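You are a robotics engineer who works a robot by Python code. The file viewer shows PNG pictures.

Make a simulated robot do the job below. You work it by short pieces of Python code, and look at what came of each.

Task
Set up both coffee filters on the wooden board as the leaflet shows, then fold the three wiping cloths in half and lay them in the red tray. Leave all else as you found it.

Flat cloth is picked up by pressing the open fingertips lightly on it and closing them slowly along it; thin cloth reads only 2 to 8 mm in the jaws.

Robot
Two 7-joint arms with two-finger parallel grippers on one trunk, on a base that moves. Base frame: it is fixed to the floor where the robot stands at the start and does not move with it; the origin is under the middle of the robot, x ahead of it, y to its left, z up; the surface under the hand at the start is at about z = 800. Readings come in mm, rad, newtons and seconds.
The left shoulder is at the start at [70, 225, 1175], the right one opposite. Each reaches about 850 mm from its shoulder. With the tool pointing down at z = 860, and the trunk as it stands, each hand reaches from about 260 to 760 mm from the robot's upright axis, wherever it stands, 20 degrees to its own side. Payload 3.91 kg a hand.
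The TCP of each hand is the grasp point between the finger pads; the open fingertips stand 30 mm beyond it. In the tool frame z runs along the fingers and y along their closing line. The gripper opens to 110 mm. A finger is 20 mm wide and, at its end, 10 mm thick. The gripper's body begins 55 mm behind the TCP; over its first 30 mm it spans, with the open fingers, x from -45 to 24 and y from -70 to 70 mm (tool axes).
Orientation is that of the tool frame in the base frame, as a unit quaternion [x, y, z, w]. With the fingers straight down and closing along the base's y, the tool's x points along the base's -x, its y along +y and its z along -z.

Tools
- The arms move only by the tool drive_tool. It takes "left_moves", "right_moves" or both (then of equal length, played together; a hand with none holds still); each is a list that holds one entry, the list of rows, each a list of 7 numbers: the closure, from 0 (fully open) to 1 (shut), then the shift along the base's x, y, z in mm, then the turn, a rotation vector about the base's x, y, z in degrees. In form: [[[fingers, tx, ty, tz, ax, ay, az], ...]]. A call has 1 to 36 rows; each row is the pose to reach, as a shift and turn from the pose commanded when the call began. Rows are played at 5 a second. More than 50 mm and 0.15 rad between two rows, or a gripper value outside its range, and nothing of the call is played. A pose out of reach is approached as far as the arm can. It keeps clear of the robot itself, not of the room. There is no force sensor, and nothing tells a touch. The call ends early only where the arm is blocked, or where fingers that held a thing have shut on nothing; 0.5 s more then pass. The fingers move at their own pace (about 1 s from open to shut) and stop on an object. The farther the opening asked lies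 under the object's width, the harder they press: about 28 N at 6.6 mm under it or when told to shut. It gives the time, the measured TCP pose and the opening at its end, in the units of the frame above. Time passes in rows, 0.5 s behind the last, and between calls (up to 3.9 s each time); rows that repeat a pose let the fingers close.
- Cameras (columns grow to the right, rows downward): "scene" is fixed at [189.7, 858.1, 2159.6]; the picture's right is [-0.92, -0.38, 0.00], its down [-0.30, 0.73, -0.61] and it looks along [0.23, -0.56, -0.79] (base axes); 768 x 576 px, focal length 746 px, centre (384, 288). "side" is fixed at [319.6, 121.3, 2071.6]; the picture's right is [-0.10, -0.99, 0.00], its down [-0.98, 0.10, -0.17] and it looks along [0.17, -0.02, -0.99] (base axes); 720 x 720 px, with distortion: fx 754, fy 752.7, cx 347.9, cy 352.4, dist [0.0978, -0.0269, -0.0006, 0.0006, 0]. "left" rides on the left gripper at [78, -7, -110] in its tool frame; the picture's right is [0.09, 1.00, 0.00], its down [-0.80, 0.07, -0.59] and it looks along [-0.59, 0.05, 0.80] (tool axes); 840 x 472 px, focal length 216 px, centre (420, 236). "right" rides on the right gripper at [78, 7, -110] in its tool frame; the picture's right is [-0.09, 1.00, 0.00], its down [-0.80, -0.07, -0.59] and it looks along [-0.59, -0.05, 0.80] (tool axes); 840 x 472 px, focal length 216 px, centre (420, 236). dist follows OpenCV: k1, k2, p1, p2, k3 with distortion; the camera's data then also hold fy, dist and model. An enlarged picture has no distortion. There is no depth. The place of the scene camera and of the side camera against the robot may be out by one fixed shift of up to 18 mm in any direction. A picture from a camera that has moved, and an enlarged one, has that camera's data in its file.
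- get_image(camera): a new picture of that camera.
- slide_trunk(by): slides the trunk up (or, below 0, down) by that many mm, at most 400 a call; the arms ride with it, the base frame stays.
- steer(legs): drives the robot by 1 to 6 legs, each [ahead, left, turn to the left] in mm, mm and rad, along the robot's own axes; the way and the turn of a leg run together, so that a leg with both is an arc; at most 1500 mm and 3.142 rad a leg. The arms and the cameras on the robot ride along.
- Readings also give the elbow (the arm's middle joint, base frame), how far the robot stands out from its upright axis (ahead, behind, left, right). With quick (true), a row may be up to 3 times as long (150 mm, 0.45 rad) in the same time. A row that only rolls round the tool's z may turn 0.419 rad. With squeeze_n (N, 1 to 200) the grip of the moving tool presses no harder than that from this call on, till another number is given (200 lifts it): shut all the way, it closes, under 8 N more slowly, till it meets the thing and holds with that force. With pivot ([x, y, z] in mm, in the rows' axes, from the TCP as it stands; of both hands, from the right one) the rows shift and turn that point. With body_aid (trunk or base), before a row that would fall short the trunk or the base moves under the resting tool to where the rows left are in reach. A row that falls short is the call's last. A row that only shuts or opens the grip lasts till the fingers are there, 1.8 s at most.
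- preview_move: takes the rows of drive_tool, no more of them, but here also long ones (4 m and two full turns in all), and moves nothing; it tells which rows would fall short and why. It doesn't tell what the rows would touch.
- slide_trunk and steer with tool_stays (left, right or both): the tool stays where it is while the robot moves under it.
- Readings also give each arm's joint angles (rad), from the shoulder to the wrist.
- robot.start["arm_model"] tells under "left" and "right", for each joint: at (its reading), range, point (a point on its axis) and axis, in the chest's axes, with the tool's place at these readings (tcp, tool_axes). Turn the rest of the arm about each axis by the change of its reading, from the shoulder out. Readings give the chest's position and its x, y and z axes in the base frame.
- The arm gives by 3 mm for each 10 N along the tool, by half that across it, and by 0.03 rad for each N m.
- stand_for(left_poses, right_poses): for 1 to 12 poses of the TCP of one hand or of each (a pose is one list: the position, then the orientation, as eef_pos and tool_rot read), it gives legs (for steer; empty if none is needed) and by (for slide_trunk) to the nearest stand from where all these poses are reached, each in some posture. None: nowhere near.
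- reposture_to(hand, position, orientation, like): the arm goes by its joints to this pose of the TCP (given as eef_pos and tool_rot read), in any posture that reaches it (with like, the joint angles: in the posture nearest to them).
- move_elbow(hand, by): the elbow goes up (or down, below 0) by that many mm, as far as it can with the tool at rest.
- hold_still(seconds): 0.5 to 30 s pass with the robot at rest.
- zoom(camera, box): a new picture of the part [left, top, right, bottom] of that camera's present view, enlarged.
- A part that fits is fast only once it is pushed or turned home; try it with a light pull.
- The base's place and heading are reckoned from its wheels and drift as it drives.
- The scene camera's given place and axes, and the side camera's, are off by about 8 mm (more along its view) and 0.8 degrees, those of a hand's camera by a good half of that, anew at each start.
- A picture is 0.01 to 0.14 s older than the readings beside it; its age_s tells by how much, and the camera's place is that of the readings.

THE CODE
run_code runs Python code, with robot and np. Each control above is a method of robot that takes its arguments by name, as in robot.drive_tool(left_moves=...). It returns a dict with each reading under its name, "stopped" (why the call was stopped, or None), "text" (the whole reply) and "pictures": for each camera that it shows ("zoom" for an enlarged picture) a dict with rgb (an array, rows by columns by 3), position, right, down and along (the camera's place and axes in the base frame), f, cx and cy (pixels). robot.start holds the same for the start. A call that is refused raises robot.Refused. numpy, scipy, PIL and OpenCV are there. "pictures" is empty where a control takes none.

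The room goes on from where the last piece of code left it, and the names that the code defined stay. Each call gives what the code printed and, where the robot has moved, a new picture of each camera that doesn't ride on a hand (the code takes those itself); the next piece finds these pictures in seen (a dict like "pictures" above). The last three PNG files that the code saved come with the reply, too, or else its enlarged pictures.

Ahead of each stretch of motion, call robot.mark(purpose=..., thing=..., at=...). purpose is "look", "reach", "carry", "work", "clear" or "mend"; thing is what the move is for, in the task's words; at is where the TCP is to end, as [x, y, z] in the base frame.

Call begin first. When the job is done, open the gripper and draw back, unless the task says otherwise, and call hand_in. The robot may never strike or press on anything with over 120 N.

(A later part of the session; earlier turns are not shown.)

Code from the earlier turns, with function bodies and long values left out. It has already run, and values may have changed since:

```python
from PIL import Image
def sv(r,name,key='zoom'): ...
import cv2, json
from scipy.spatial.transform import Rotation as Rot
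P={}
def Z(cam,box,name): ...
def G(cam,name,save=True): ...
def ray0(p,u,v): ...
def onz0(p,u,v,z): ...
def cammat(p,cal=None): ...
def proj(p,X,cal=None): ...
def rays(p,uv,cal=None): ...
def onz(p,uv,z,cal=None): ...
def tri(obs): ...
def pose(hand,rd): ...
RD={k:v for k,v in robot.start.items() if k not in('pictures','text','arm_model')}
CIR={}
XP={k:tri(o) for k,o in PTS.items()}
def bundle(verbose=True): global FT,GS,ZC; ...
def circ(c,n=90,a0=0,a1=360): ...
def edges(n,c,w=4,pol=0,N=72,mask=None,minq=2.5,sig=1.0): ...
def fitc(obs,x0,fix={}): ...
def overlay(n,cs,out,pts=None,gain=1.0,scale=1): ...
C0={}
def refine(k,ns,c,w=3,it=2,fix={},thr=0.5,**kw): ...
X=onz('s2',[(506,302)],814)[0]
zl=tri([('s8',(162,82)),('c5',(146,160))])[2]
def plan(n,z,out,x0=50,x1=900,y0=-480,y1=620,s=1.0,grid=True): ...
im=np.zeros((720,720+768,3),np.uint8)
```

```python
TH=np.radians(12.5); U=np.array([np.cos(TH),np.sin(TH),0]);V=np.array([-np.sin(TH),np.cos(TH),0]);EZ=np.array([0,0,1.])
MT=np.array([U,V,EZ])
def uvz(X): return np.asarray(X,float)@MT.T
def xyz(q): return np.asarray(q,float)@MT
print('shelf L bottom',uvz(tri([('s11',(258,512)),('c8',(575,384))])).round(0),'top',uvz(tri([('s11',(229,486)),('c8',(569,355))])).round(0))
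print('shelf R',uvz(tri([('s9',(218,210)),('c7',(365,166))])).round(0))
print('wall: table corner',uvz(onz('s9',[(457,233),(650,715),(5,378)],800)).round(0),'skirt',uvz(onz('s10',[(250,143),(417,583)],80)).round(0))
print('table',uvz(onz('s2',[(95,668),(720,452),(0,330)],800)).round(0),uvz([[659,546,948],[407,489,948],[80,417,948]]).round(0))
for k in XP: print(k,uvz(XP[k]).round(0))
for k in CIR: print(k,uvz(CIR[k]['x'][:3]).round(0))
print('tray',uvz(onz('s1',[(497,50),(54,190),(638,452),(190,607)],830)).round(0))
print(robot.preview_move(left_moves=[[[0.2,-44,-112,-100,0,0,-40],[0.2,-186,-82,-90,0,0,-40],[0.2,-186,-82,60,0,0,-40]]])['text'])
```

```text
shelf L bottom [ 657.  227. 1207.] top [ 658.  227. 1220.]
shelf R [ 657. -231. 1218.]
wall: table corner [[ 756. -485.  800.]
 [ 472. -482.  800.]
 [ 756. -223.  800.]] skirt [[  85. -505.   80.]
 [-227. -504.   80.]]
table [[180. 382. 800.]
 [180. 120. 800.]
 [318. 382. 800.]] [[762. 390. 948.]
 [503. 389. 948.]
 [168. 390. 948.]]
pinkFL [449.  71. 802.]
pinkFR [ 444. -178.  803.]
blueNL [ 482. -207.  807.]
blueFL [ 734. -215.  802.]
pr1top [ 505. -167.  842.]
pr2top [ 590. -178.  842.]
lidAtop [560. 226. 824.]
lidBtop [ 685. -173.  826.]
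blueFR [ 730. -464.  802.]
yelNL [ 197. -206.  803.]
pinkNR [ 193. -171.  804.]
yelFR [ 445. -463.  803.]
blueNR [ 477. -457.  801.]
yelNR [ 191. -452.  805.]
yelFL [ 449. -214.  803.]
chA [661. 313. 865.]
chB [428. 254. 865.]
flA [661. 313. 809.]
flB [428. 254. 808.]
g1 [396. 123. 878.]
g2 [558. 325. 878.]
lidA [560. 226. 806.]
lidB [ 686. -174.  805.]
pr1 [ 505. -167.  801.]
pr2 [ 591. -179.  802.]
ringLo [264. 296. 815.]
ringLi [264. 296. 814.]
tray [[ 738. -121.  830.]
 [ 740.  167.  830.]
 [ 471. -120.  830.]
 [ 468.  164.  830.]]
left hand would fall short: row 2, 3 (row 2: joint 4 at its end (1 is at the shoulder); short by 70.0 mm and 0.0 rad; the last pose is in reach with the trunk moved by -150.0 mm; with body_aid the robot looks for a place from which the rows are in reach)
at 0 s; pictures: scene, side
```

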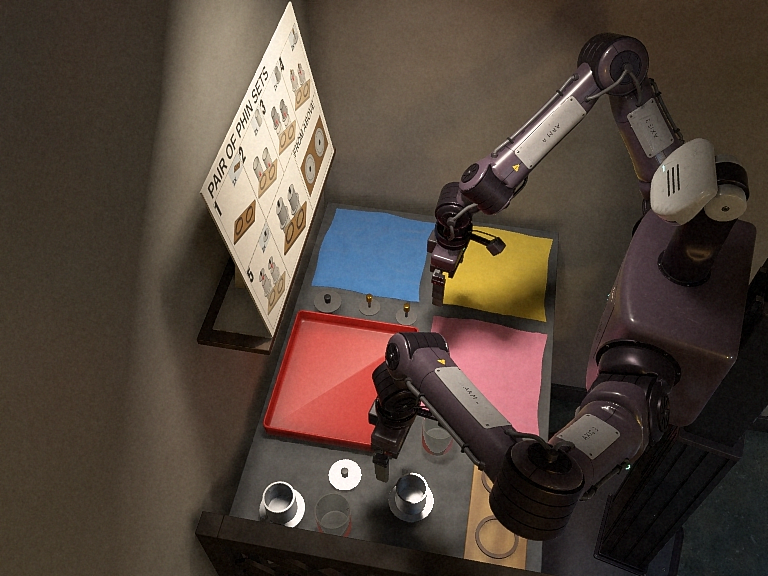

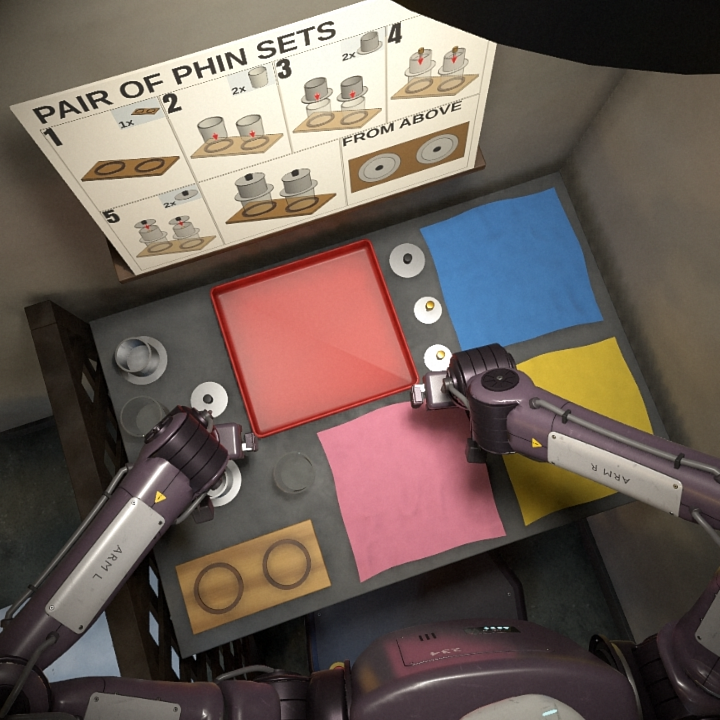

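```python
AM=robot.start['arm_model']
def rodr(a,t):
    K=np.array([[0,-a[2],a[1]],[a[2],0,-a[0]],[-a[1],a[0],0]]);return np.eye(3)+np.sin(t)*K+(1-np.cos(t))*K@K
MD={h:dict(at=np.array(AM[h]['at']),rg=np.array(AM[h]['range']),pt=np.array(AM[h]['point']),ax=np.array(AM[h]['axis'])/np.linalg.norm(AM[h]['axis'],axis=1)[:,None],tcp=np.array(AM[h]['tcp']),R=Rot.from_matrix(np.array(AM[h]['tool_axes']).T).as_matrix()) for h in AM}
def fk(h,q):
    m=MD[h];R=np.eye(3);t=np.zeros(3);pts=[];axs=[]
    for i in range(7):
        pts.append(R@m['pt'][i]+t);axs.append(R@m['ax'][i])
        Ri=rodr(m['ax'][i],q[i]-m['at'][i]);t=R@(m['pt'][i]-Ri@m['pt'][i])+t;R=R@Ri
    return R@m['tcp']+t,R@m['R'],np.array(pts),np.array(axs)
def ik(h,p,Rt,q0,it=60,center=0.0):
    m=MD[h];q=np.array(q0,float);lo,hi=m['rg'].T;mid=(lo+hi)/2;half=(hi-lo)/2
    for k in range(it):
        t,R,pts,axs=fk(h,q);e=np.r_[(p-t)/300,Rot.from_matrix(Rt@R.T).as_rotvec()]
        J=np.vstack([np.cross(axs,t-pts).T/300,axs.T]);Ji=J.T@np.linalg.inv(J@J.T+1e-4*np.eye(6))
        dq=Ji@e
        if center and k<it-8:
            s=(q-mid)/half; dq+=(np.eye(7)-Ji@J)@(-center*s**7/half)
        n=np.abs(dq).max()
        if n>0.3:dq*=0.3/n
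        q=np.clip(q+dq,lo,hi)
        if n<1e-4:break
    t,R,pts,axs=fk(h,q)
    return q,np.linalg.norm(p-t)+300*np.linalg.norm(Rot.from_matrix(Rt@R.T).as_rotvec()),pts
RDOWN=Rot.from_quat([0,1,0,0])
def ori(yaw,tilt=0,tdir=0):
    # yaw about z from the default; fingers lean toward direction tdir (deg, base) by tilt
    a=np.radians(tdir); return Rot.from_rotvec(np.radians(tilt)*np.array([np.sin(a),-np.cos(a),0]))*Rot.from_euler('z',yaw,degrees=True)*RDOWN
print(ori(0,30,0).apply([0,0,1]))
def tochest(st,p,R):
    Rz=Rot.from_euler('z',st[2],degrees=True)
    return Rz.inv().apply(np.array(p,float)-[st[0],st[1],0])-[4.2,1.6,1172+st[3]],(Rz.inv()*R).as_matrix()
def fromchest(st,X):
    return Rot.from_euler('z',st[2],degrees=True).apply(X+np.array([4.2,1.6,1172+st[3]]))+[st[0],st[1],0]
def margin(h,q): lo,hi=MD[h]['rg'].T; return np.minimum(q-lo,hi-q)
def chain(h,st,poses,q0=None,show=True):
    q=MD[h]['at'].copy() if q0 is None else q0.copy();t,R,_,_=fk(h,q);out=[]
    for nm,p,Rr in poses:
        p2,R2=tochest(st,p,Rr);rv=Rot.from_matrix(R2@R.T).as_rotvec()
        for s in np.linspace(0,1,6)[1:]:
            q,e,pts=ik(h,t+(p2-t)*s,Rot.from_rotvec(rv*s).as_matrix()@R,q,it=20,center=0.3)
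        t,R=p2,R2;W=uvz(fromchest(st,pts));out.append((e,margin(h,q).min(),q,W))
        if show: print('%-8s err %.0f mar %.2f'%(nm,e,margin(h,q).min()),q.round(2),'elb',W[3].round(0),'j5',W[4].round(0))
    return out
LP=[('g1',[360,205,885],ori(-30)),('rR',[218,235,895],ori(-60)),('g2',[474,438,885],ori(-77)),('rL',[193,346,895],ori(-77)),('chB',[362,340,870],ori(-77)),('rRh',[218,235,1000],ori(-77)),('chA',[578,448,870],ori(-77)),('rLh',[193,346,1030],ori(-77)),('lidA',[498,342,840],ori(-77)),('rLh',[193,346,1030],ori(-77))]
for st in([0,0,0,0],[-60,0,12.5,0],[0,0,25,0],[-40,0,12.5,100]):
    print(st);_=chain('left',st,LP)
q=[list(p)+list(R.as_quat()) for _,p,R in LP]
print(robot.stand_for(left_poses=q)['text'])
```

```text
[ 0.5        0.        -0.8660254]
[0, 0, 0, 0]
g1       err 0 mar 0.19 [-0.9   2.37  0.68  2.27 -0.99  0.13  2.38] elb [ 340.  359. 1302.] j5 [ 386.  122. 1149.]
rR       err 181 mar 0.00 [-0.46  1.95  0.32  2.51 -1.2  -0.03  1.87] elb [ 243.  460. 1269.] j5 [ 336.  209. 1169.]
g2       err 0 mar 0.32 [-0.79  2.25  0.27  1.63 -0.91  0.43  0.79] elb [ 313.  397. 1295.] j5 [ 536.  303. 1143.]
rL       err 132 mar 0.00 [ 0.62  2.22 -0.98  2.51 -1.    0.02  0.87] elb [  84.  467. 1316.] j5 [ 292.  337. 1169.]
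chB      err 0 mar 0.34 [-0.58  2.07  0.21  2.17 -1.    0.12  1.06] elb [ 268.  439. 1286.] j5 [ 419.  249. 1134.]
rRh      err 228 mar 0.00 [ 0.41  2.02  0.21  2.51 -1.28  0.71  1.57] elb [ 140.  475. 1303.] j5 [ 278.  225. 1320.]
chA      err 5 mar 0.00 [-1.15  2.51  0.38  1.1  -0.82  0.69  0.77] elb [ 381.  320. 1257.] j5 [ 629.  278. 1120.]
rLh      err 137 mar 0.00 [ 1.    2.38 -0.49  2.51 -1.39  0.74  0.87] elb [   0.  450. 1302.] j5 [ 246.  305. 1319.]
lidA     err 0 mar 0.12 [-1.04  2.4   0.47  1.64 -0.84  0.34  1.04] elb [ 359.  352. 1274.] j5 [ 539.  213. 1101.]
rLh      err 137 mar 0.00 [ 1.    2.38 -0.49  2.51 -1.39  0.74  0.87] elb [   0.  450. 1302.] j5 [ 246.  305. 1319.]
[-60, 0, 12.5, 0]
g1       err 77 mar 0.00 [-1.15  2.57  1.02  1.84 -1.12  0.22  2.16] elb [ 254.  387. 1270.] j5 [ 388.  156. 1170.]
rR       err 0 mar 0.12 [-0.92  2.43  0.81  2.4  -1.02  0.11  1.83] elb [ 208.  423. 1305.] j5 [ 255.  182. 1160.]
g2       err 100 mar 0.00 [-1.15  2.57  0.64  1.1  -0.98  0.62  0.69] elb [ 253.  391. 1264.] j5 [ 519.  348. 1167.]
rL       err 0 mar 0.12 [-0.54  2.1   0.31  2.4  -1.05  0.11  1.09] elb [ 108.  493. 1299.] j5 [ 256.  292. 1160.]
chB      err 0 mar 0.08 [-1.05  2.49  0.69  1.78 -0.96  0.29  1.05] elb [ 232.  410. 1282.] j5 [ 408.  243. 1132.]
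rRh      err 0 mar 0.07 [-0.59  2.36  0.91  2.44 -1.13  0.5   1.55] elb [ 146.  437. 1353.] j5 [ 228.  181. 1256.]
chA      err 355 mar 0.00 [-1.15  2.57  0.27  0.75 -0.47  0.97  1.05] elb [ 252.  397. 1260.] j5 [ 516.  477. 1189.]
rLh      err 0 mar 0.09 [-0.02  2.21  0.31  2.42 -1.19  0.6   1.09] elb [  34.  474. 1357.] j5 [ 226.  276. 1282.]
lidA     err 219 mar 0.00 [-1.15  2.57  0.72  1.18 -0.91  0.52  0.92] elb [ 254.  390. 1265.] j5 [ 514.  319. 1171.]
rLh      err 0 mar 0.09 [-0.02  2.21  0.31  2.42 -1.19  0.6   1.09] elb [  34.  474. 1357.] j5 [ 226.  276. 1282.]
[0, 0, 25, 0]
g1       err 179 mar 0.00 [-1.15  2.57  1.13  1.92 -1.14  0.19  2.18] elb [ 224.  432. 1272.] j5 [ 387.  211. 1194.]
rR       err 1 mar 0.00 [-1.05  2.57  0.99  2.42 -1.07  0.09  1.83] elb [ 213.  430. 1295.] j5 [ 257.  182. 1160.]
g2       err 190 mar 0.00 [-1.15  2.57  0.83  1.19 -1.06  0.51  0.66] elb [ 224.  435. 1267.] j5 [ 498.  402. 1193.]
rL       err 0 mar 0.09 [-0.74  2.24  0.56  2.42 -1.02  0.11  1.08] elb [ 109.  489. 1305.] j5 [ 256.  292. 1160.]
chB      err 32 mar 0.00 [-1.15  2.57  0.91  1.8  -1.05  0.23  1.01] elb [ 224.  434. 1268.] j5 [ 412.  259. 1143.]
rRh      err 0 mar 0.04 [-0.71  2.48  1.13  2.47 -1.12  0.5   1.57] elb [ 147.  437. 1355.] j5 [ 228.  182. 1256.]
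chA      err 421 mar 0.00 [-1.15  2.57  0.6   0.88 -0.81  0.76  0.79] elb [ 222.  437. 1264.] j5 [ 493.  507. 1202.]
rLh      err 0 mar 0.06 [-0.26  2.23  0.63  2.45 -1.2   0.6   1.08] elb [  33.  473. 1356.] j5 [ 226.  276. 1282.]
lidA     err 300 mar 0.00 [-1.15  2.57  0.88  1.3  -0.98  0.4   0.9 ] elb [ 224.  434. 1268.] j5 [ 491.  369. 1190.]
rLh      err 0 mar 0.06 [-0.26  2.23  0.63  2.45 -1.2   0.6   1.08] elb [  33.  473. 1356.] j5 [ 226.  276. 1282.]
[-40, 0, 12.5, 100]
g1       err 174 mar 0.00 [-1.15  2.57  0.8   1.85 -0.86  0.08  2.21] elb [ 273.  385. 1367.] j5 [ 408.  185. 1213.]
rR       err 11 mar 0.00 [-1.15  2.57  0.6   2.3  -0.79 -0.17  1.79] elb [ 273.  387. 1364.] j5 [ 278.  185. 1162.]
g2       err 178 mar 0.00 [-1.15  2.57  0.47  1.18 -0.66  0.55  0.89] elb [ 272.  389. 1362.] j5 [ 520.  361. 1223.]
rL       err 0 mar 0.22 [-0.91  2.18  0.25  2.3  -0.76 -0.16  1.02] elb [ 181.  477. 1366.] j5 [ 274.  303. 1159.]
chB      err 52 mar 0.00 [-1.15  2.57  0.51  1.74 -0.67  0.18  1.12] elb [ 272.  389. 1362.] j5 [ 421.  258. 1156.]
rRh      err 0 mar 0.04 [-0.88  2.4   0.79  2.47 -1.03  0.11  1.57] elb [ 218.  426. 1409.] j5 [ 256.  182. 1265.]
chA      err 404 mar 0.00 [-1.15  2.57  0.31  0.81 -0.39  0.8   1.07] elb [ 271.  392. 1360.] j5 [ 537.  457. 1278.]
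rLh      err 0 mar 0.03 [-0.28  2.06  0.21  2.49 -1.14  0.21  1.09] elb [  89.  496. 1407.] j5 [ 250.  289. 1293.]
lidA     err 305 mar 0.00 [-1.15  2.57  0.57  1.24 -0.65  0.43  1.05] elb [ 273.  388. 1363.] j5 [ 520.  330. 1232.]
rLh      err 0 mar 0.03 [-0.28  2.06  0.22  2.49 -1.14  0.21  1.09] elb [  89.  497. 1406.] j5 [ 250.  289. 1293.]
legs: [[150.0, -75.0, 0.0], [0.0, 0.0, -0.524]]
by: 200.0
at 0 s; pictures: scene, side
```

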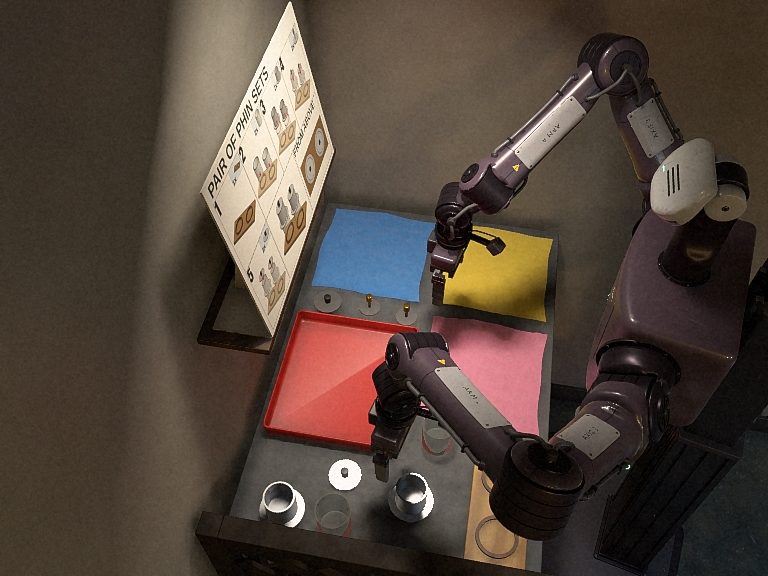

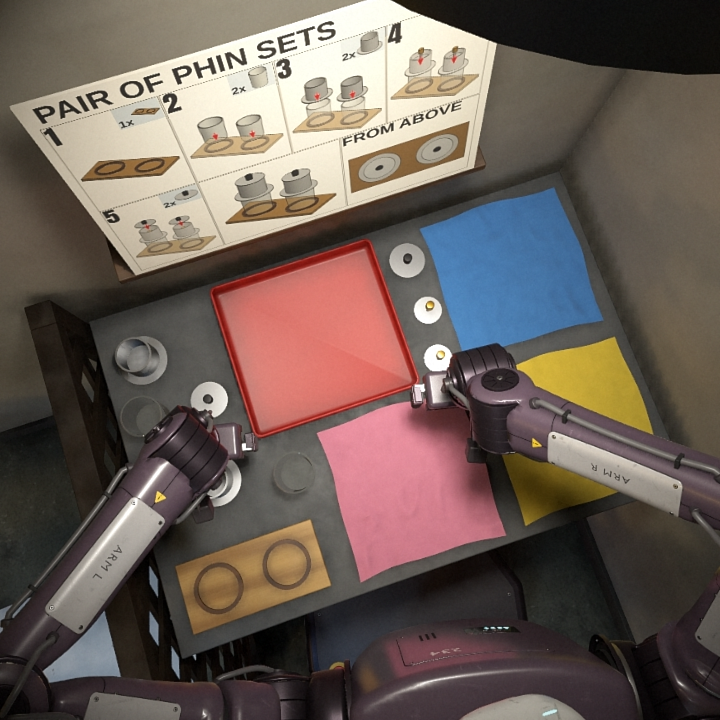

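```python
import time
def rodrB(a,t):
    K=np.array([[0,-a[2],a[1]],[a[2],0,-a[0]],[-a[1],a[0],0]]);return np.eye(3)+np.sin(t)[:,None,None]*K+(1-np.cos(t))[:,None,None]*(K@K)
def fkB(h,Q):
    m=MD[h];N=len(Q);R=np.tile(np.eye(3),(N,1,1));t=np.zeros((N,3));pts=[];axs=[]
    for i in range(7):
        pts.append(R@m['pt'][i]+t);axs.append(R@m['ax'][i])
        Ri=rodrB(m['ax'][i],Q[:,i]-m['at'][i]);t=np.einsum('nij,nj->ni',R,m['pt'][i]-Ri@m['pt'][i])+t;R=R@Ri
    return R@m['tcp']+t,R@m['R'],np.stack(pts,1),np.stack(axs,1)
def ikB(h,p,Rt,Q0,it=60,mar=0.05,free7=False):
    m=MD[h];Q=np.array(Q0,float);lo,hi=m['rg'].T.copy();lo=lo+mar;hi=hi-mar;lo[3]=0.25
    if free7: lo[6]=-9;hi[6]=9
    for k in range(it):
        t,R,pts,axs=fkB(h,Q);e=np.c_[(p-t)/300,Rot.from_matrix(Rt@R.transpose(0,2,1)).as_rotvec()]
        J=np.concatenate([np.cross(axs,t[:,None]-pts).transpose(0,2,1)/300,axs.transpose(0,2,1)],1)
        for _ in range(2):
            dq=np.einsum('nji,nj->ni',J,np.linalg.solve(J@J.transpose(0,2,1)+2e-3*np.eye(6),e[...,None])[...,0])
            bl=((Q<=lo+1e-9)&(dq<0))|((Q>=hi-1e-9)&(dq>0));J=J*(~bl)[:,None,:]
        n=np.abs(dq).max(1,keepdims=True);Q=np.clip(Q+dq*np.minimum(1,0.35/(n+1e-9)),lo,hi)
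    t,R,pts,axs=fkB(h,Q)
    return Q,np.linalg.norm(p-t,axis=1)+300*np.linalg.norm(Rot.from_matrix(Rt@R.transpose(0,2,1)).as_rotvec(),axis=1),pts
def reachmap(h,zrel,seeds,R=RDOWN,xs=np.arange(750,49,-50),ys=np.arange(600,-601,-50)):
    XX,YY=np.meshgrid(xs,ys,indexing='ij');p=np.c_[XX.ravel(),YY.ravel(),np.full(XX.size,zrel-1172.)];best=np.full(len(p),1e9)
    for s in seeds:
        Q,e,_=ikB(h,p,R.as_matrix(),np.tile(s,(len(p),1)),free7=True,it=50);best=np.minimum(best,e)
    return (best<2).reshape(XX.shape),xs,ys
sA=[MD['left']['at'],np.array([0.3,2.2,-0.3,2,-1.1,0.3,2])]
sB=[np.array([2.2,0.8,-2.0,2,-1.0,0.5,2]),np.array([1.5,0.9,-1.3,2,-1.2,-0.5,2]),np.array([2.5,0.2,-2.4,1.9,-0.7,0.7,2])]
t0=time.time()
for z in (620,750,880,1030,1150):
    a,xs,ys=reachmap('left',z,sA,ys=np.arange(700,-301,-50));b,_,_=reachmap('left',z,sB,ys=np.arange(700,-301,-50))
    print('z',z,' y from 700 to -300')
    for i,x in enumerate(xs): print('%4d '%x+''.join('.AB#'[int(a[i,j])+2*int(b[i,j])]+('|' if ys[j]==250 else ' ') for j in range(len(ys))))
print(time.time()-t0)
```

```text
z 620  y from 700 to -300
 750 . . . . . . . . . .|. . . . . . . . . . . 
 700 . . . . . . . . . .|. . . . . . . . . . . 
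 650 . . . . . . . . . .|. . . . . . . . . . . 
 600 . . . . . . . . . .|. . . . . . . . . . . 
 550 . . . . . B B B B B|B B B B . . . . . . . 
 500 . . . B B B B B B B|B B B B B . . . . . . 
 450 . . # # # # B B B B|B B B B B B B . . . . 
 400 . # # # # # # # B B|B B B B B B B B . . . 
 350 . # # # # # # # # #|B B B B B B B B . . . 
 300 # # # # # # # # # #|# B B B B B B B B . . 
 250 # # # # # # # # # #|# # B B B B B B B . . 
 200 # # # # # # # # # #|# # # # # # B B B . . 
 150 # # # # # # # # # #|# # # # # # B B # . . 
 100 # # # # # # # # # #|# # # # # # B # B . . 
  50 # # # # # # # # # #|# # # # # # # B # . . 
z 750  y from 700 to -300
 750 . . . . . . . . . .|. . . . . . . . . . . 
 700 . . . . . . . . . .|. . . . . . . . . . . 
 650 . . . . . . . . B B|B . . . . . . . . . . 
 600 . . . . . B B B B B|B B B B B . . . . . . 
 550 . . . B B B B B B B|B B B B B B . . . . . 
 500 . . B B B B B B B B|B B B B B B B . . . . 
 450 . B B B B B B B B B|B B B B B B B B . . . 
 400 # # # # # # # # B B|B B B B B B B B . . . 
 350 # # # # # # # # # B|B B B B B B B B . . . 
 300 # # # # # # # # # B|B B B B B B B B . . . 
 250 # # # # # # # # # #|# # B B B B B B . . . 
 200 # # # # # # # # # #|# # # B # B B B . . . 
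 150 # # # # # # # # # #|# # # B B B # . . B . 
 100 # # # # # # # # A .|. # # B B # . . . B . 
  50 # # # # # # # # . .|. . # # # . . . . B . 
z 880  y from 700 to -300
 750 . . . . . . . . . .|. . . . . . . . . . . 
 700 . . . . . . . . . .|. . . . . . . . . . . 
 650 . . . . . . . B B B|B B B . . . . . . . . 
 600 . . . . B B B B B B|B B B B B B . . . . . 
 550 . . . # # # # # B B|B B B B B B . . . . . 
 500 . . # # # # # # # #|B B B B B B B . . . . 
 450 . # # # # # # # # #|# B B B B B B B . . . 
 400 # # # # # # # # # #|# B B B B B B B . . . 
 350 # # # # # # # # # #|# # B B B B B B . . . 
 300 # # # # # # # # # #|# # B B B B B B . . . 
 250 # # # # # # # # . .|. . . B B B B B . . . 
 200 # # # # # # . . . .|. . . . B B B . . . . 
 150 # # # # # # . . . .|. . . . # B B . . . . 
 100 # # # # # . . . . .|. . . . B B . . . . . 
  50 # # # # . . . . . .|. . . . . . . . . . . 
z 1030  y from 700 to -300
 750 . . . . . . . . . .|. . . . . . . . . . . 
 700 . . . . . . . . . .|. . . . . . . . . . . 
 650 . . . . . . . . . B|B B . . . . . . . . . 
 600 . . . . . . B B B B|B B B B B . . . . . . 
 550 . A . A A # # # # B|B B B B B B . . . . . 
 500 A A A A A A # # # #|# B B B B B B . . . . 
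 450 # # A A A A A # # #|# # B B B B B B . . . 
 400 # # # A A A A A # #|# # B B B B B B . . . 
 350 # # # # A A A A A #|# # # B B B B B . . . 
 300 # # # # # A A A A .|. # # B B B B B . . . 
 250 # # # # # A A . . .|. . . B B B B B . . . 
 200 # # # # # A . . . .|. . . . B B B B . . . 
 150 # # # # . . . . . .|. . . . . B B B . . . 
 100 # # . . . . . . . .|. . . . . B B B . . . 
  50 # . . . . . . . . .|. . . . . B B B . . . 
z 1150  y from 700 to -300
 750 . . . . . . . . . .|. . . . . . . . . . . 
 700 . . . . . . . . . .|. . . . . . . . . . . 
 650 . . . . . . . . . .|. . . . . . . . . . . 
 600 . . . . . . . . . .|. . . . . . . . . . . 
 550 . . . . . . . . . B|B B B B B B . . . . . 
 500 . . . . . . . . . B|B B B B B B B . . . . 
 450 A . . A A A A A A B|B B B B B B B . . . . 
 400 A A A A A A A A A #|# B B B B B B B . . . 
 350 # A A A A A A A A A|# # B B B B B B . . . 
 300 # # A A A A A A A A|A # # B B B B B B . . 
 250 # # # . . . . A A A|A # # B B B B B B . . 
 200 # # . . . . . . . .|. . # B B B B B B . . 
 150 # . . . . . . . . .|. . . B B B B B B . . 
 100 # . . . . . . . . .|. . . . B B B B B . . 
  50 . . . . . . . . . .|. . . . B B B B B . . 
1.692960262298584
at 0 s; pictures: none, as the robot has not moved
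```

```python
Z('side',[140,500,420,720],'s12');Z('side',[380,490,660,720],'s13');Z('scene',[520,380,768,576],'c10')
def br(n,g=0.45): return (255*(P[n]['rgb']/255.)**g).astype(np.uint8)
Image.fromarray(br('s12')).save('a.png');Image.fromarray(br('s13')).save('b.png');Image.fromarray(br('c10')).save('c.png')
```

```text
at 0 s; pictures: a.png, b.png, c.png
```

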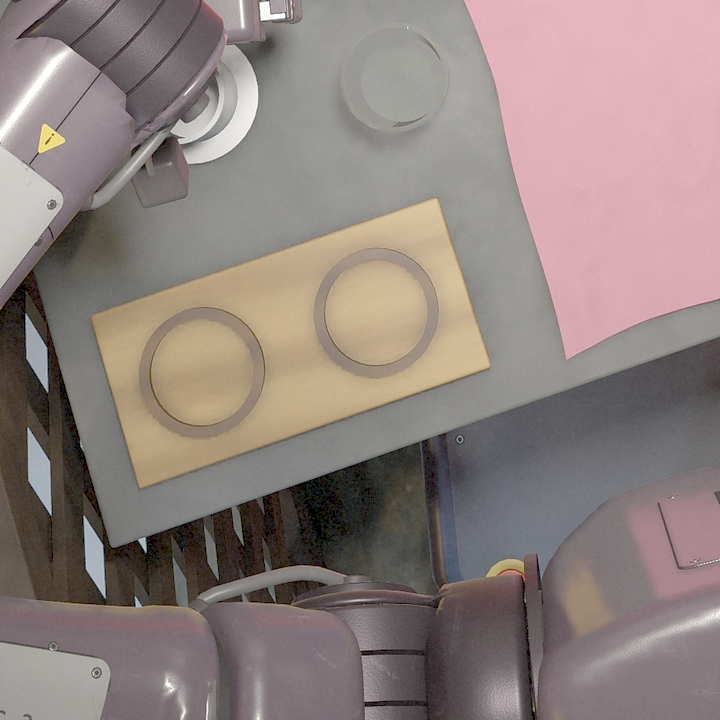

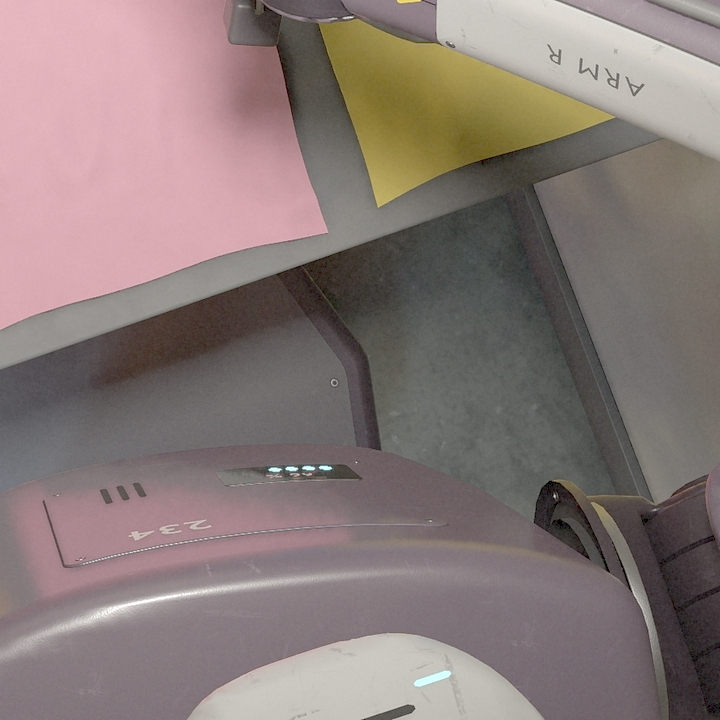

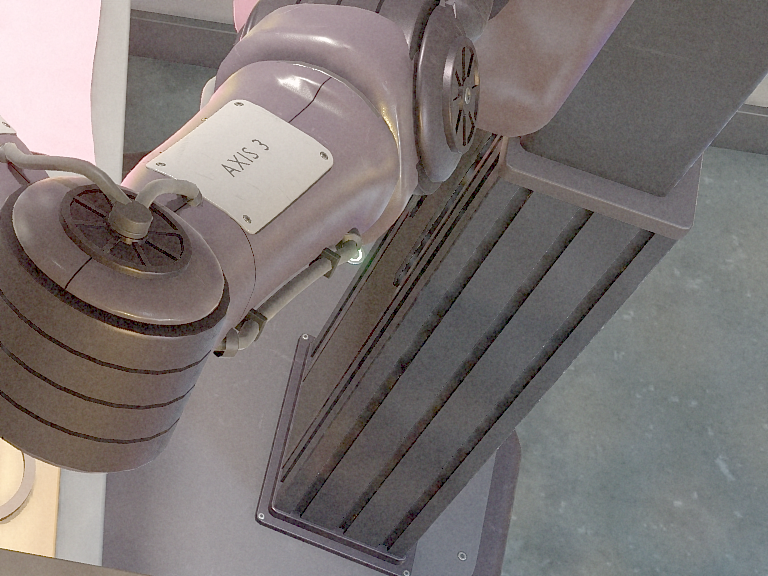

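```python
for z in (200,260,320): print(z,onz('s12',[(423,442),(436,585)],z).round(0).tolist(),onz('s13',[(368,355),(303,268),(381,450)],z).round(0).tolist(),onz('c10',[(517,432),(521,455)],z).round(0).tolist())
# reach table in the chest frame for the left arm, posture B, fingers down, yaw free
from scipy.ndimage import distance_transform_edt
from scipy.interpolate import RegularGridInterpolator as RGI
gx=np.arange(-250,801,25);gy=np.arange(-350,901,25);gz=np.arange(525,1126,50)
XX,YY,ZZ=np.meshgrid(gx,gy,gz,indexing='ij');pp=np.c_[XX.ravel()-4.2,YY.ravel()-1.6,ZZ.ravel()-1172.]
ok=np.zeros(len(pp),bool);t0=time.time()
idx=np.where((np.linalg.norm(pp+[0,0,190]-[66,223,0],axis=1)<680))[0]
for s in sB+[np.array([1.0,1.2,-0.8,2,-1,0,2])]:
    Q,e,pts=ikB('left',pp[idx],RDOWN.as_matrix(),np.tile(s,(len(idx),1)),free7=True,it=35,mar=0.08)
    g=(e<2)&(Q[:,1]<1.5);ok[idx[g]]=True;idx=idx[~g]
OKB=ok.reshape(XX.shape);print(time.time()-t0)
SD=np.stack([(distance_transform_edt(OKB[:,:,k])-distance_transform_edt(~OKB[:,:,k]))*25 for k in range(len(gz))],2);SD=SD-np.sign(SD)*12.5
fSD=RGI((gx,gy,gz),SD,bounds_error=False,fill_value=-300)
TP={'g1':[360,205,878],'g2':[474,438,878],'chB':[362,340,865],'chA':[578,448,865],'lidA':[498,342,838],'pr1':[529,-54,858],'pr2':[615,-46,858],'lidB':[707,-21,838],'R0':[218,235,889],'R1':[218,235,1020],'L0':[193,346,889],'L1':[193,346,1020]}
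def score(st,names):
    X=np.array([TP[n] for n in names],float);Y=Rot.from_euler('z',-st[2],degrees=True).apply(X-[st[0],st[1],st[3]]);return fSD(Y)
import itertools
def search(names,top=8):
    out=[]
    for st in itertools.product(range(-100,151,25),range(-150,101,25),range(-45,31,5),range(0,271,45)):
        q=uvz([st[0],st[1],0])
        if q[1]<-130 or q[1]>50 or q[0]>110: continue
        out.append((score(st,names).min(),st))
    out.sort(key=lambda a:-a[0])
    for s,st in out[:top]: print(round(s),st,dict(zip(names,score(st,names).round().astype(int).tolist())))
search(list(TP));print();search([n for n in TP if n not in('lidB','pr1','pr2')])
```

```text
200 [[48.0, 258.0, 200.0], [-77.0, 258.0, 200.0]] [[67.0, -262.0, 200.0], [150.0, -214.0, 200.0], [-17.0, -261.0, 200.0]] [[-255.0, -101.0, 200.0], [-262.0, -81.0, 200.0]]
260 [[56.0, 253.0, 260.0], [-64.0, 253.0, 260.0]] [[75.0, -250.0, 260.0], [155.0, -203.0, 260.0], [-6.0, -249.0, 260.0]] [[-241.0, -72.0, 260.0], [-248.0, -52.0, 260.0]]
320 [[65.0, 249.0, 320.0], [-52.0, 249.0, 320.0]] [[83.0, -237.0, 320.0], [161.0, -192.0, 320.0], [5.0, -237.0, 320.0]] [[-228.0, -42.0, 320.0], [-234.0, -24.0, 320.0]]
6.844487190246582
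18 (100, -50, -45, 270) {'g1': 128, 'g2': 48, 'chB': 129, 'chA': 41, 'lidA': 172, 'pr1': 229, 'pr2': 180, 'lidB': 98, 'R0': 145, 'R1': 18, 'L0': 70, 'L1': 18}
13 (100, 50, -45, 270) {'g1': 193, 'g2': 30, 'chB': 184, 'chA': 50, 'lidA': 243, 'pr1': 206, 'pr2': 138, 'lidB': 57, 'R0': 203, 'R1': 13, 'L0': 125, 'L1': 14}
10 (100, -25, -45, 270) {'g1': 140, 'g2': 43, 'chB': 140, 'chA': 43, 'lidA': 190, 'pr1': 227, 'pr2': 174, 'lidB': 90, 'R0': 166, 'R1': 10, 'L0': 74, 'L1': 39}
7 (100, 25, -45, 270) {'g1': 173, 'g2': 35, 'chB': 169, 'chA': 48, 'lidA': 226, 'pr1': 216, 'pr2': 153, 'lidB': 71, 'R0': 195, 'R1': 7, 'L0': 105, 'L1': 29}
6 (125, -75, -40, 270) {'g1': 127, 'g2': 43, 'chB': 125, 'chA': 37, 'lidA': 172, 'pr1': 244, 'pr2': 191, 'lidB': 110, 'R0': 134, 'R1': 27, 'L0': 81, 'L1': 6}
6 (75, -75, -45, 270) {'g1': 97, 'g2': 50, 'chB': 106, 'chA': 23, 'lidA': 137, 'pr1': 216, 'pr2': 166, 'lidB': 76, 'R0': 137, 'R1': 6, 'L0': 93, 'L1': 6}
5 (100, -75, -40, 270) {'g1': 117, 'g2': 39, 'chB': 117, 'chA': 29, 'lidA': 156, 'pr1': 228, 'pr2': 176, 'lidB': 86, 'R0': 141, 'R1': 5, 'L0': 100, 'L1': 10}
5 (100, -50, -40, 270) {'g1': 128, 'g2': 31, 'chB': 129, 'chA': 31, 'lidA': 176, 'pr1': 226, 'pr2': 168, 'lidB': 80, 'R0': 152, 'R1': 5, 'L0': 99, 'L1': 17}

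18 (100, -50, -45, 270) {'g1': 128, 'g2': 48, 'chB': 129, 'chA': 41, 'lidA': 172, 'R0': 145, 'R1': 18, 'L0': 70, 'L1': 18}
13 (100, 50, -45, 270) {'g1': 193, 'g2': 30, 'chB': 184, 'chA': 50, 'lidA': 243, 'R0': 203, 'R1': 13, 'L0': 125, 'L1': 14}
10 (100, -25, -45, 270) {'g1': 140, 'g2': 43, 'chB': 140, 'chA': 43, 'lidA': 190, 'R0': 166, 'R1': 10, 'L0': 74, 'L1': 39}
7 (100, 25, -45, 270) {'g1': 173, 'g2': 35, 'chB': 169, 'chA': 48, 'lidA': 226, 'R0': 195, 'R1': 7, 'L0': 105, 'L1': 29}
6 (100, 50, 20, 270) {'g1': 218, 'g2': 120, 'chB': 248, 'chA': 18, 'lidA': 101, 'R0': 251, 'R1': 37, 'L0': 171, 'L1': 6}
6 (125, -75, -40, 270) {'g1': 127, 'g2': 43, 'chB': 125, 'chA': 37, 'lidA': 172, 'R0': 134, 'R1': 27, 'L0': 81, 'L1': 6}
6 (75, -75, -45, 270) {'g1': 97, 'g2': 50, 'chB': 106, 'chA': 23, 'lidA': 137, 'R0': 137, 'R1': 6, 'L0': 93, 'L1': 6}
5 (100, -75, -40, 270) {'g1': 117, 'g2': 39, 'chB': 117, 'chA': 29, 'lidA': 156, 'R0': 141, 'R1': 5, 'L0': 100, 'L1': 10}
at 0 s; pictures: none, as the robot has not moved
```

```python
TP['R1'][2]=1015;TP['L1'][2]=1015
names=list(TP);X=np.array([TP[n] for n in names],float)
_,_,ptsR,_=fk('right',MD['right']['at']);tR=fk('right',MD['right']['at'])[0]
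def wallR(st):
    W=uvz(fromchest(st,np.vstack([ptsR[3],ptsR[4],tR+[0,-70,0]])))
    return (W[:,1]-[68,55,35]+487).min()
seeds=sB+[np.array([1.0,1.2,-0.8,2,-1,0,2])]
def feas(sts,mar):
    pp=np.vstack([Rot.from_euler('z',-st[2],degrees=True).apply(X-[st[0],st[1],st[3]])-[4.2,1.6,1172] for st in sts]);ok=np.zeros(len(pp),bool);idx=np.arange(len(pp))
    for s in seeds:
        Q,e,pts=ikB('left',pp[idx],RDOWN.as_matrix(),np.tile(s,(len(idx),1)),free7=True,it=35,mar=mar)
        g=(e<1.5)&(Q[:,1]<1.5);ok[idx[g]]=True;idx=idx[~g]
        if len(idx)==0:break
    return ok.reshape(len(sts),-1)
sts=[st for st in itertools.product(range(-25,176,25),range(-150,101,25),range(-70,-14,5),(180,225,265)) if -130<uvz([st[0],st[1],0])[1]<60 and uvz([st[0],st[1],0])[0]<150 and score(st,names).min()>-20]
print(len(sts))
for mar in (0.05,0.1,0.15,0.2,0.25,0.3):
    f=feas(sts,mar).all(1);s2=[s for s,g in zip(sts,f) if g];print(mar,len(s2))
    if mar>=0.1:
        s3=sorted(s2,key=lambda s:uvz([s[0],s[1],0])[0])
        print([(s,int(uvz([s[0],s[1],0])[0]),int(wallR(s))) for s in s3[:14]])
    if not s2:break
    sts=s2
```

```text
171
0.05 56
0.1 38
[((0, 50, -65, 265), 10, 47), ((25, -50, -55, 265), 13, -52), ((25, -25, -55, 265), 18, -27), ((25, 25, -60, 265), 29, 17), ((25, 25, -55, 265), 29, 21), ((25, 50, -60, 265), 35, 42), ((50, -25, -50, 265), 43, -26), ((50, 0, -55, 265), 48, -8), ((50, 0, -50, 265), 48, -2), ((50, 25, -55, 265), 54, 15), ((75, -75, -50, 265), 56, -80), ((75, -25, -55, 265), 67, -38), ((75, -25, -50, 265), 67, -31), ((75, -25, -45, 265), 67, -21)]
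0.15 18
[((25, -50, -55, 265), 13, -52), ((25, -25, -55, 265), 18, -27), ((25, 25, -60, 265), 29, 17), ((50, -25, -50, 265), 43, -26), ((50, 0, -55, 265), 48, -8), ((75, -75, -50, 265), 56, -80), ((75, -25, -50, 265), 67, -31), ((75, -25, -45, 265), 67, -21), ((100, -75, -45, 265), 81, -75), ((100, -50, -50, 265), 86, -61), ((100, -50, -45, 265), 86, -51), ((75, 75, -65, 265), 89, 55), ((100, -25, -45, 265), 92, -27), ((125, -75, -45, 265), 105, -81)]
0.2 4
[((25, -50, -55, 265), 13, -52), ((25, -25, -55, 265), 18, -27), ((75, -75, -50, 265), 56, -80), ((100, -75, -45, 265), 81, -75)]
0.25 2
[((25, -50, -55, 265), 13, -52), ((100, -75, -45, 265), 81, -75)]
0.3 0
[]
at 0 s; pictures: none, as the robot has not moved
```

```python
def emu(st,p,R):
    Rz=Rot.from_euler('z',-st[2],degrees=True)
    return Rz.apply(np.array(p,float)-[st[0],st[1],st[3]]),Rz*R
def prev(h,poses,rd=None,st=None):
    rd=RD if rd is None else rd
    t,R0=pose(h,rd);rows=[]
    for p,R in poses:
        if st is not None:p,R=emu(st,p,R)
        rows.append([0.3]+list(np.array(p)-t)+list(np.degrees((R*R0.inv()).as_rotvec())))
    return robot.preview_move(**{h+'_moves':[[list(map(float,r)) for r in rows]]})['text']
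def manifold(h,st,p,R,n=200,mar=0.05,free7=True):
    rng=np.random.default_rng(0);lo,hi=MD[h]['rg'].T;p2,R2=tochest(st,p,R)
    Q,e,pts=ikB(h,p2,R2,rng.uniform(lo,hi,(n,7)),it=60,mar=mar,free7=free7);g=e<1
    return Q[g],pts[g]
for st in([25,-10,-55,265],[75,-30,-45,265]):
  print(st)
  for n in names:
    Q,pts=manifold('left',st,TP[n],ori(-77));lo,hi=MD['left']['rg'].T
    mg=np.minimum(Q-lo,hi-Q)[:,:6].min(1)
    for b,g in(('B',Q[:,1]<1.57),('A',Q[:,1]>=1.57)):
        if g.any():
            i=np.where(g)[0][mg[g].argmax()];q=Q[i].copy();q[6]=(q[6]+np.pi)%(2*np.pi)-np.pi
            print('%-5s'%n,b,g.sum(),'mar %.2f'%mg[i],q.round(2),'elb',uvz(fromchest(st,pts[i][3])).round(0),'j5',uvz(fromchest(st,pts[i][4])).round(0))
```

```text
[25, -10, -55, 265]
g1    B 141 mar 0.59 [ 0.07  1.51 -1.84  1.93  0.21 -0.41  1.12] elb [ 532.  123. 1401.] j5 [ 422.  136. 1137.]
g1    A 24 mar 0.38 [ 2.59  1.63  1.95  1.93  0.19 -0.4   1.09] elb [ 527.  133. 1402.] j5 [ 422.  136. 1137.]
g2    B 120 mar 0.63 [-0.28  1.36 -1.93  1.1   0.64  0.18  1.41] elb [ 513.  144. 1362.] j5 [ 544.  323. 1142.]
g2    A 55 mar 0.63 [2.32 1.77 1.93 1.13 0.48 0.26 1.24] elb [ 505.  166. 1379.] j5 [ 540.  319. 1141.]
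chB   B 129 mar 0.80 [-0.35  1.41 -1.73  1.59  0.51 -0.16  1.12] elb [ 518.  142. 1377.] j5 [ 438.  259. 1129.]
chB   A 25 mar 0.48 [ 2.21  1.75  2.08  1.6   0.43 -0.13  1.03] elb [ 508.  164. 1389.] j5 [ 435.  259. 1129.]
chA   B 129 mar 0.65 [-0.15  0.53  1.87  0.69  0.02 -1.24 -2.23] elb [ 396.  110. 1192.] j5 [ 606.  268. 1080.]
chA   A 36 mar 0.46 [2.51 1.92 2.07 0.67 0.19 0.6  1.13] elb [ 488.  169. 1336.] j5 [ 623.  294. 1117.]
lidA  B 133 mar 0.93 [-0.2   1.41 -1.64  1.27  0.27  0.14  1.24] elb [ 522.  132. 1372.] j5 [ 551.  223. 1102.]
lidA  A 28 mar 0.32 [2.34 1.76 2.25 1.27 0.13 0.16 1.09] elb [ 510.  158. 1378.] j5 [ 550.  220. 1102.]
pr1   B 137 mar 0.75 [ 0.71  1.16 -1.61  1.53 -0.71 -0.28  1.44] elb [ 538.   26. 1333.] j5 [ 525. -164. 1120.]
pr2   B 135 mar 0.76 [ 0.89  1.11 -1.78  1.26 -0.7  -0.04  1.35] elb [ 542.   -0. 1341.] j5 [ 594. -177. 1123.]
lidB  B 134 mar 0.75 [ 0.23  0.38  0.63  0.79 -0.42 -1.18 -0.7 ] elb [ 401.  -20. 1175.] j5 [ 641. -121. 1057.]
R0    B 56 mar 0.57 [-0.35  1.25 -1.79  1.94  0.69 -0.6   0.83] elb [ 498.  153. 1333.] j5 [ 295.  211. 1141.]
R0    A 31 mar 0.56 [ 2.39  1.9   1.81  1.95  0.62 -0.56  0.73] elb [ 484.  182. 1350.] j5 [ 290.  212. 1143.]
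R1    B 49 mar 0.19 [-0.44  1.5  -1.97  2.33  1.04 -0.53  0.52] elb [ 523.  142. 1405.] j5 [ 282.  215. 1270.]
R1    A 42 mar 0.19 [ 2.74  1.64  1.12  2.33  1.04 -0.53  0.52] elb [ 523.  142. 1405.] j5 [ 282.  215. 1270.]
L0    B 52 mar 0.57 [-0.58  1.14 -1.81  1.66  0.89 -0.41  0.87] elb [ 470.  183. 1321.] j5 [ 286.  316. 1148.]
L0    A 35 mar 0.56 [ 2.4   1.99  1.54  1.67  0.84 -0.37  0.82] elb [ 466.  196. 1334.] j5 [ 283.  315. 1149.]
L1    B 69 mar 0.29 [-0.84  1.36 -1.8   2.    1.17 -0.33  0.63] elb [ 500.  176. 1387.] j5 [ 277.  316. 1276.]
L1    A 51 mar 0.43 [ 1.63  1.81  2.1   2.02  1.04 -0.25  0.57] elb [ 490.  196. 1423.] j5 [ 273.  312. 1278.]
[75, -30, -45, 265]
g1    B 134 mar 0.53 [ 0.31  1.47 -2.03  1.98  0.16 -0.5   0.98] elb [ 548.  171. 1390.] j5 [ 425.  143. 1134.]
g1    A 24 mar 0.43 [ 2.54  1.67  2.08  1.98  0.11 -0.49  0.91] elb [ 534.  192. 1393.] j5 [ 424.  144. 1134.]
g2    B 132 mar 0.86 [-0.26  1.49 -1.71  1.29  0.41  0.18  1.1 ] elb [ 537.  188. 1396.] j5 [ 545.  319. 1142.]
g2    A 46 mar 0.53 [2.34 1.66 2.03 1.29 0.34 0.2  1.04] elb [ 531.  198. 1401.] j5 [ 545.  317. 1142.]
chB   B 131 mar 0.83 [-0.33  1.46 -1.65  1.68  0.41 -0.2   0.93] elb [ 534.  191. 1388.] j5 [ 439.  263. 1128.]
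chB   A 27 mar 0.40 [ 2.2   1.7   2.17  1.68  0.35 -0.18  0.87] elb [ 522.  207. 1396.] j5 [ 437.  262. 1129.]
chA   B 133 mar 0.90 [-0.24  1.39 -1.48  0.93  0.17  0.46  1.07] elb [ 532.  186. 1366.] j5 [ 632.  296. 1122.]
chA   A 42 mar 0.34 [ 2.51  1.78  2.23  0.94 -0.03  0.46  0.87] elb [ 520.  202. 1368.] j5 [ 636.  291. 1122.]
lidA  B 145 mar 0.98 [-0.17  1.46 -1.5   1.4   0.09  0.06  1.01] elb [ 540.  182. 1385.] j5 [ 556.  224. 1103.]
lidA  A 21 mar 0.31 [2.66 1.69 2.   1.4  0.05 0.06 0.96] elb [ 534.  190. 1386.] j5 [ 556.  223. 1103.]
pr1   B 135 mar 0.73 [ 0.9   1.   -1.82  1.6  -0.74 -0.36  1.5 ] elb [ 572.   30. 1323.] j5 [ 531. -165. 1118.]
pr2   B 135 mar 0.71 [ 0.97  0.98 -1.84  1.35 -0.75 -0.16  1.37] elb [ 575.   18. 1330.] j5 [ 602. -175. 1122.]
lidB  B 132 mar 0.76 [ 0.2   0.35  0.34  0.91 -0.67 -1.15 -0.34] elb [ 428.   12. 1169.] j5 [ 662. -109. 1059.]
R0    B 58 mar 0.56 [-0.42  1.23 -1.7   1.96  0.68 -0.62  0.62] elb [ 501.  207. 1331.] j5 [ 289.  218. 1140.]
R0    A 30 mar 0.45 [ 2.51  1.91  1.68  1.96  0.65 -0.6   0.57] elb [ 491.  222. 1340.] j5 [ 286.  218. 1141.]
R1    B 49 mar 0.17 [-0.28  1.46 -2.14  2.34  1.08 -0.56  0.32] elb [ 531.  196. 1394.] j5 [ 276.  220. 1268.]
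R1    A 42 mar 0.17 [ 2.6   1.67  1.27  2.34  1.05 -0.55  0.31] elb [ 528.  201. 1400.] j5 [ 275.  220. 1269.]
L0    B 54 mar 0.61 [-0.54  1.18 -1.82  1.69  0.86 -0.41  0.71] elb [ 483.  222. 1327.] j5 [ 283.  319. 1148.]
L0    A 34 mar 0.61 [ 2.33  1.96  1.67  1.7   0.78 -0.35  0.63] elb [ 471.  241. 1346.] j5 [ 278.  317. 1149.]
L1    B 68 mar 0.32 [-0.77  1.41 -1.85  2.03  1.15 -0.33  0.48] elb [ 514.  216. 1394.] j5 [ 274.  318. 1276.]
L1    A 50 mar 0.43 [ 1.63  1.75  2.1   2.05  1.03 -0.27  0.43] elb [ 503.  232. 1423.] j5 [ 271.  314. 1277.]
at 0 s; pictures: none, as the robot has not moved
```

```python
def up(n,dz): return np.array(TP[n],float)+[0,0,dz]
def seq(y):
    o=ori(y)
    return [(up('g1',100),o),(up('g1',0),o),(up('R0',30),o),(up('R0',0),o),(up('R0',60),o),(up('g2',70),o),(up('g2',0),o),(up('L0',60),o),(up('L0',0),o),(up('chB',80),o),(up('chB',0),o),(up('R1',-40),o),(up('R1',0),o),(up('chA',60),o),(up('chA',0),o),(up('L1',0),o)]
for st in([25,-10,-55,265],[0,-50,-20,200],[0,0,0,200]):
    print(st,prev('left',seq(-77),st=st))
```

```text
[25, -10, -55, 265] every row is in reach
[0, -50, -20, 200] left hand would fall short: row 12, 13, 14, 15, 16 (row 12: joint 1, 5 at its end (1 is at the shoulder); short by 10.0 mm and 0.0 rad; another posture of the arm reaches the last pose; with body_aid the robot looks for a place from which the rows are in reach)
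[0, 0, 0, 200] left hand would fall short: row 2, 3, 4, 5, 7, 8, 11, 12, 13, 14, 15, 16 (row 2: joint 1, 2 at its end (1 is at the shoulder); short by 97.0 mm and 0.0 rad; another posture of the arm reaches the last pose; with body_aid the robot looks for a place from which the rows are in reach)
at 0 s; pictures: scene, side
```

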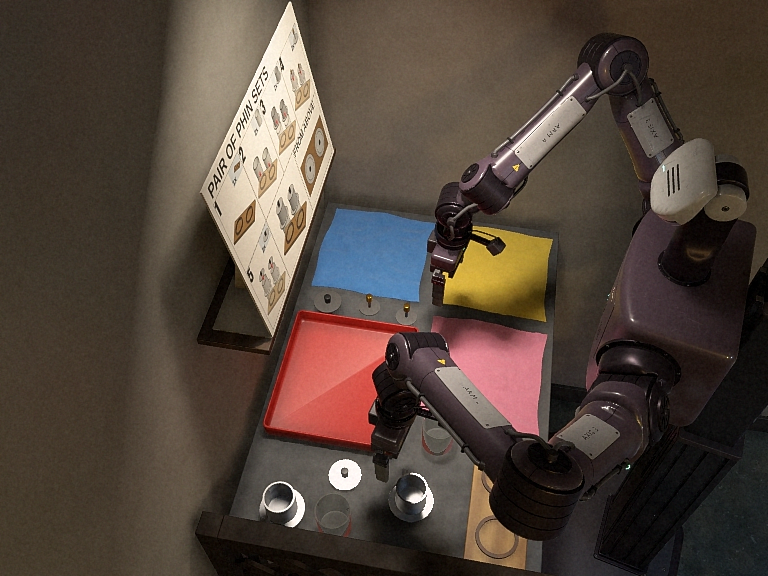

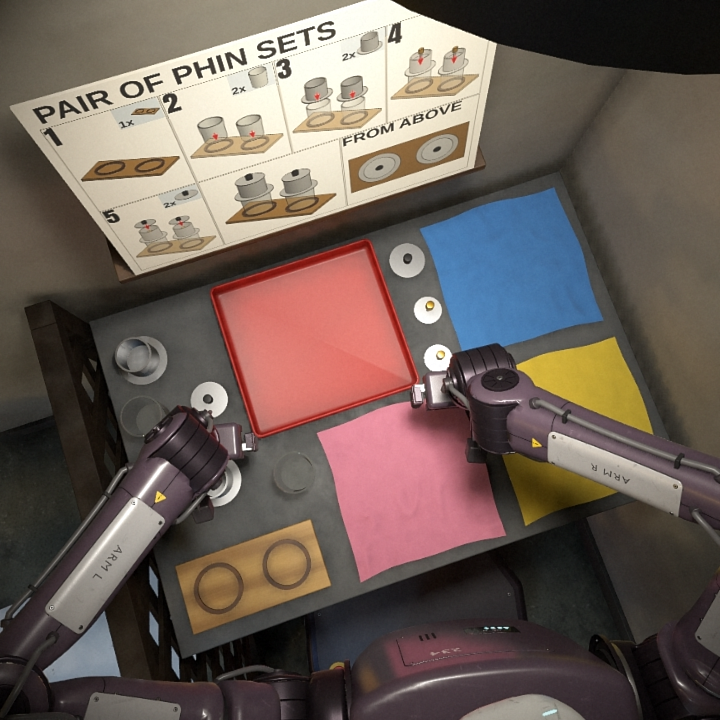

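```python
def seq2(y,k):
    o=ori(y)
    s=[(up('g1',100),o),(up('R0',0),o),(up('L1',0),o)]
    if k==0: s+=[(up('R1',0),o),(up('pr1',60),o),(up('pr1',0),o),(up('R1',0),o),(up('pr2',60),o),(up('pr2',0),o),(up('R1',0),o),(up('L1',0),o)]
    else: s+=[(up('lidA',0),o),(up('L1',0),o),(up('R1',0),o),(up('lidB',50),o),(up('lidB',0),o),(up('R1',0),o)]
    return s
for st in([25,-10,-55,265],[25,10,-55,250],[50,-20,-50,265],[75,-30,-45,265],[50,-50,-40,265],[25,-40,-45,265],[0,0,-55,250]):
    print(st)
    for s in(seq(-77),seq2(-77,0),seq2(-77,1)): print('   ',prev('left',s,st=st)[:170])
```

```text
[25, -10, -55, 265]
    every row is in reach
    every row is in reach
    every row is in reach
[25, 10, -55, 250]
    every row is in reach
    every row is in reach
    every row is in reach
[50, -20, -50, 265]
    every row is in reach
    every row is in reach
    every row is in reach
[75, -30, -45, 265]
    left hand would fall short: row 1 (row 1: joint 4 at its end (1 is at the shoulder); short by 248.0 mm and 0.297 rad; another posture of the arm reaches the last pose; wi
    left hand would fall short: row 1 (row 1: joint 4 at its end (1 is at the shoulder); short by 248.0 mm and 0.297 rad; another posture of the arm reaches the last pose; wi
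    left hand would fall short: row 1 (row 1: joint 4 at its end (1 is at the shoulder); short by 248.0 mm and 0.297 rad; another posture of the arm reaches the last pose; wi
[50, -50, -40, 265]
    every row is in reach
    every row is in reach
    every row is in reach
[25, -40, -45, 265]
    every row is in reach
    every row is in reach
    every row is in reach
[0, 0, -55, 250]
    every row is in reach
    every row is in reach
    every row is in reach
at 0 s; pictures: scene, side
```

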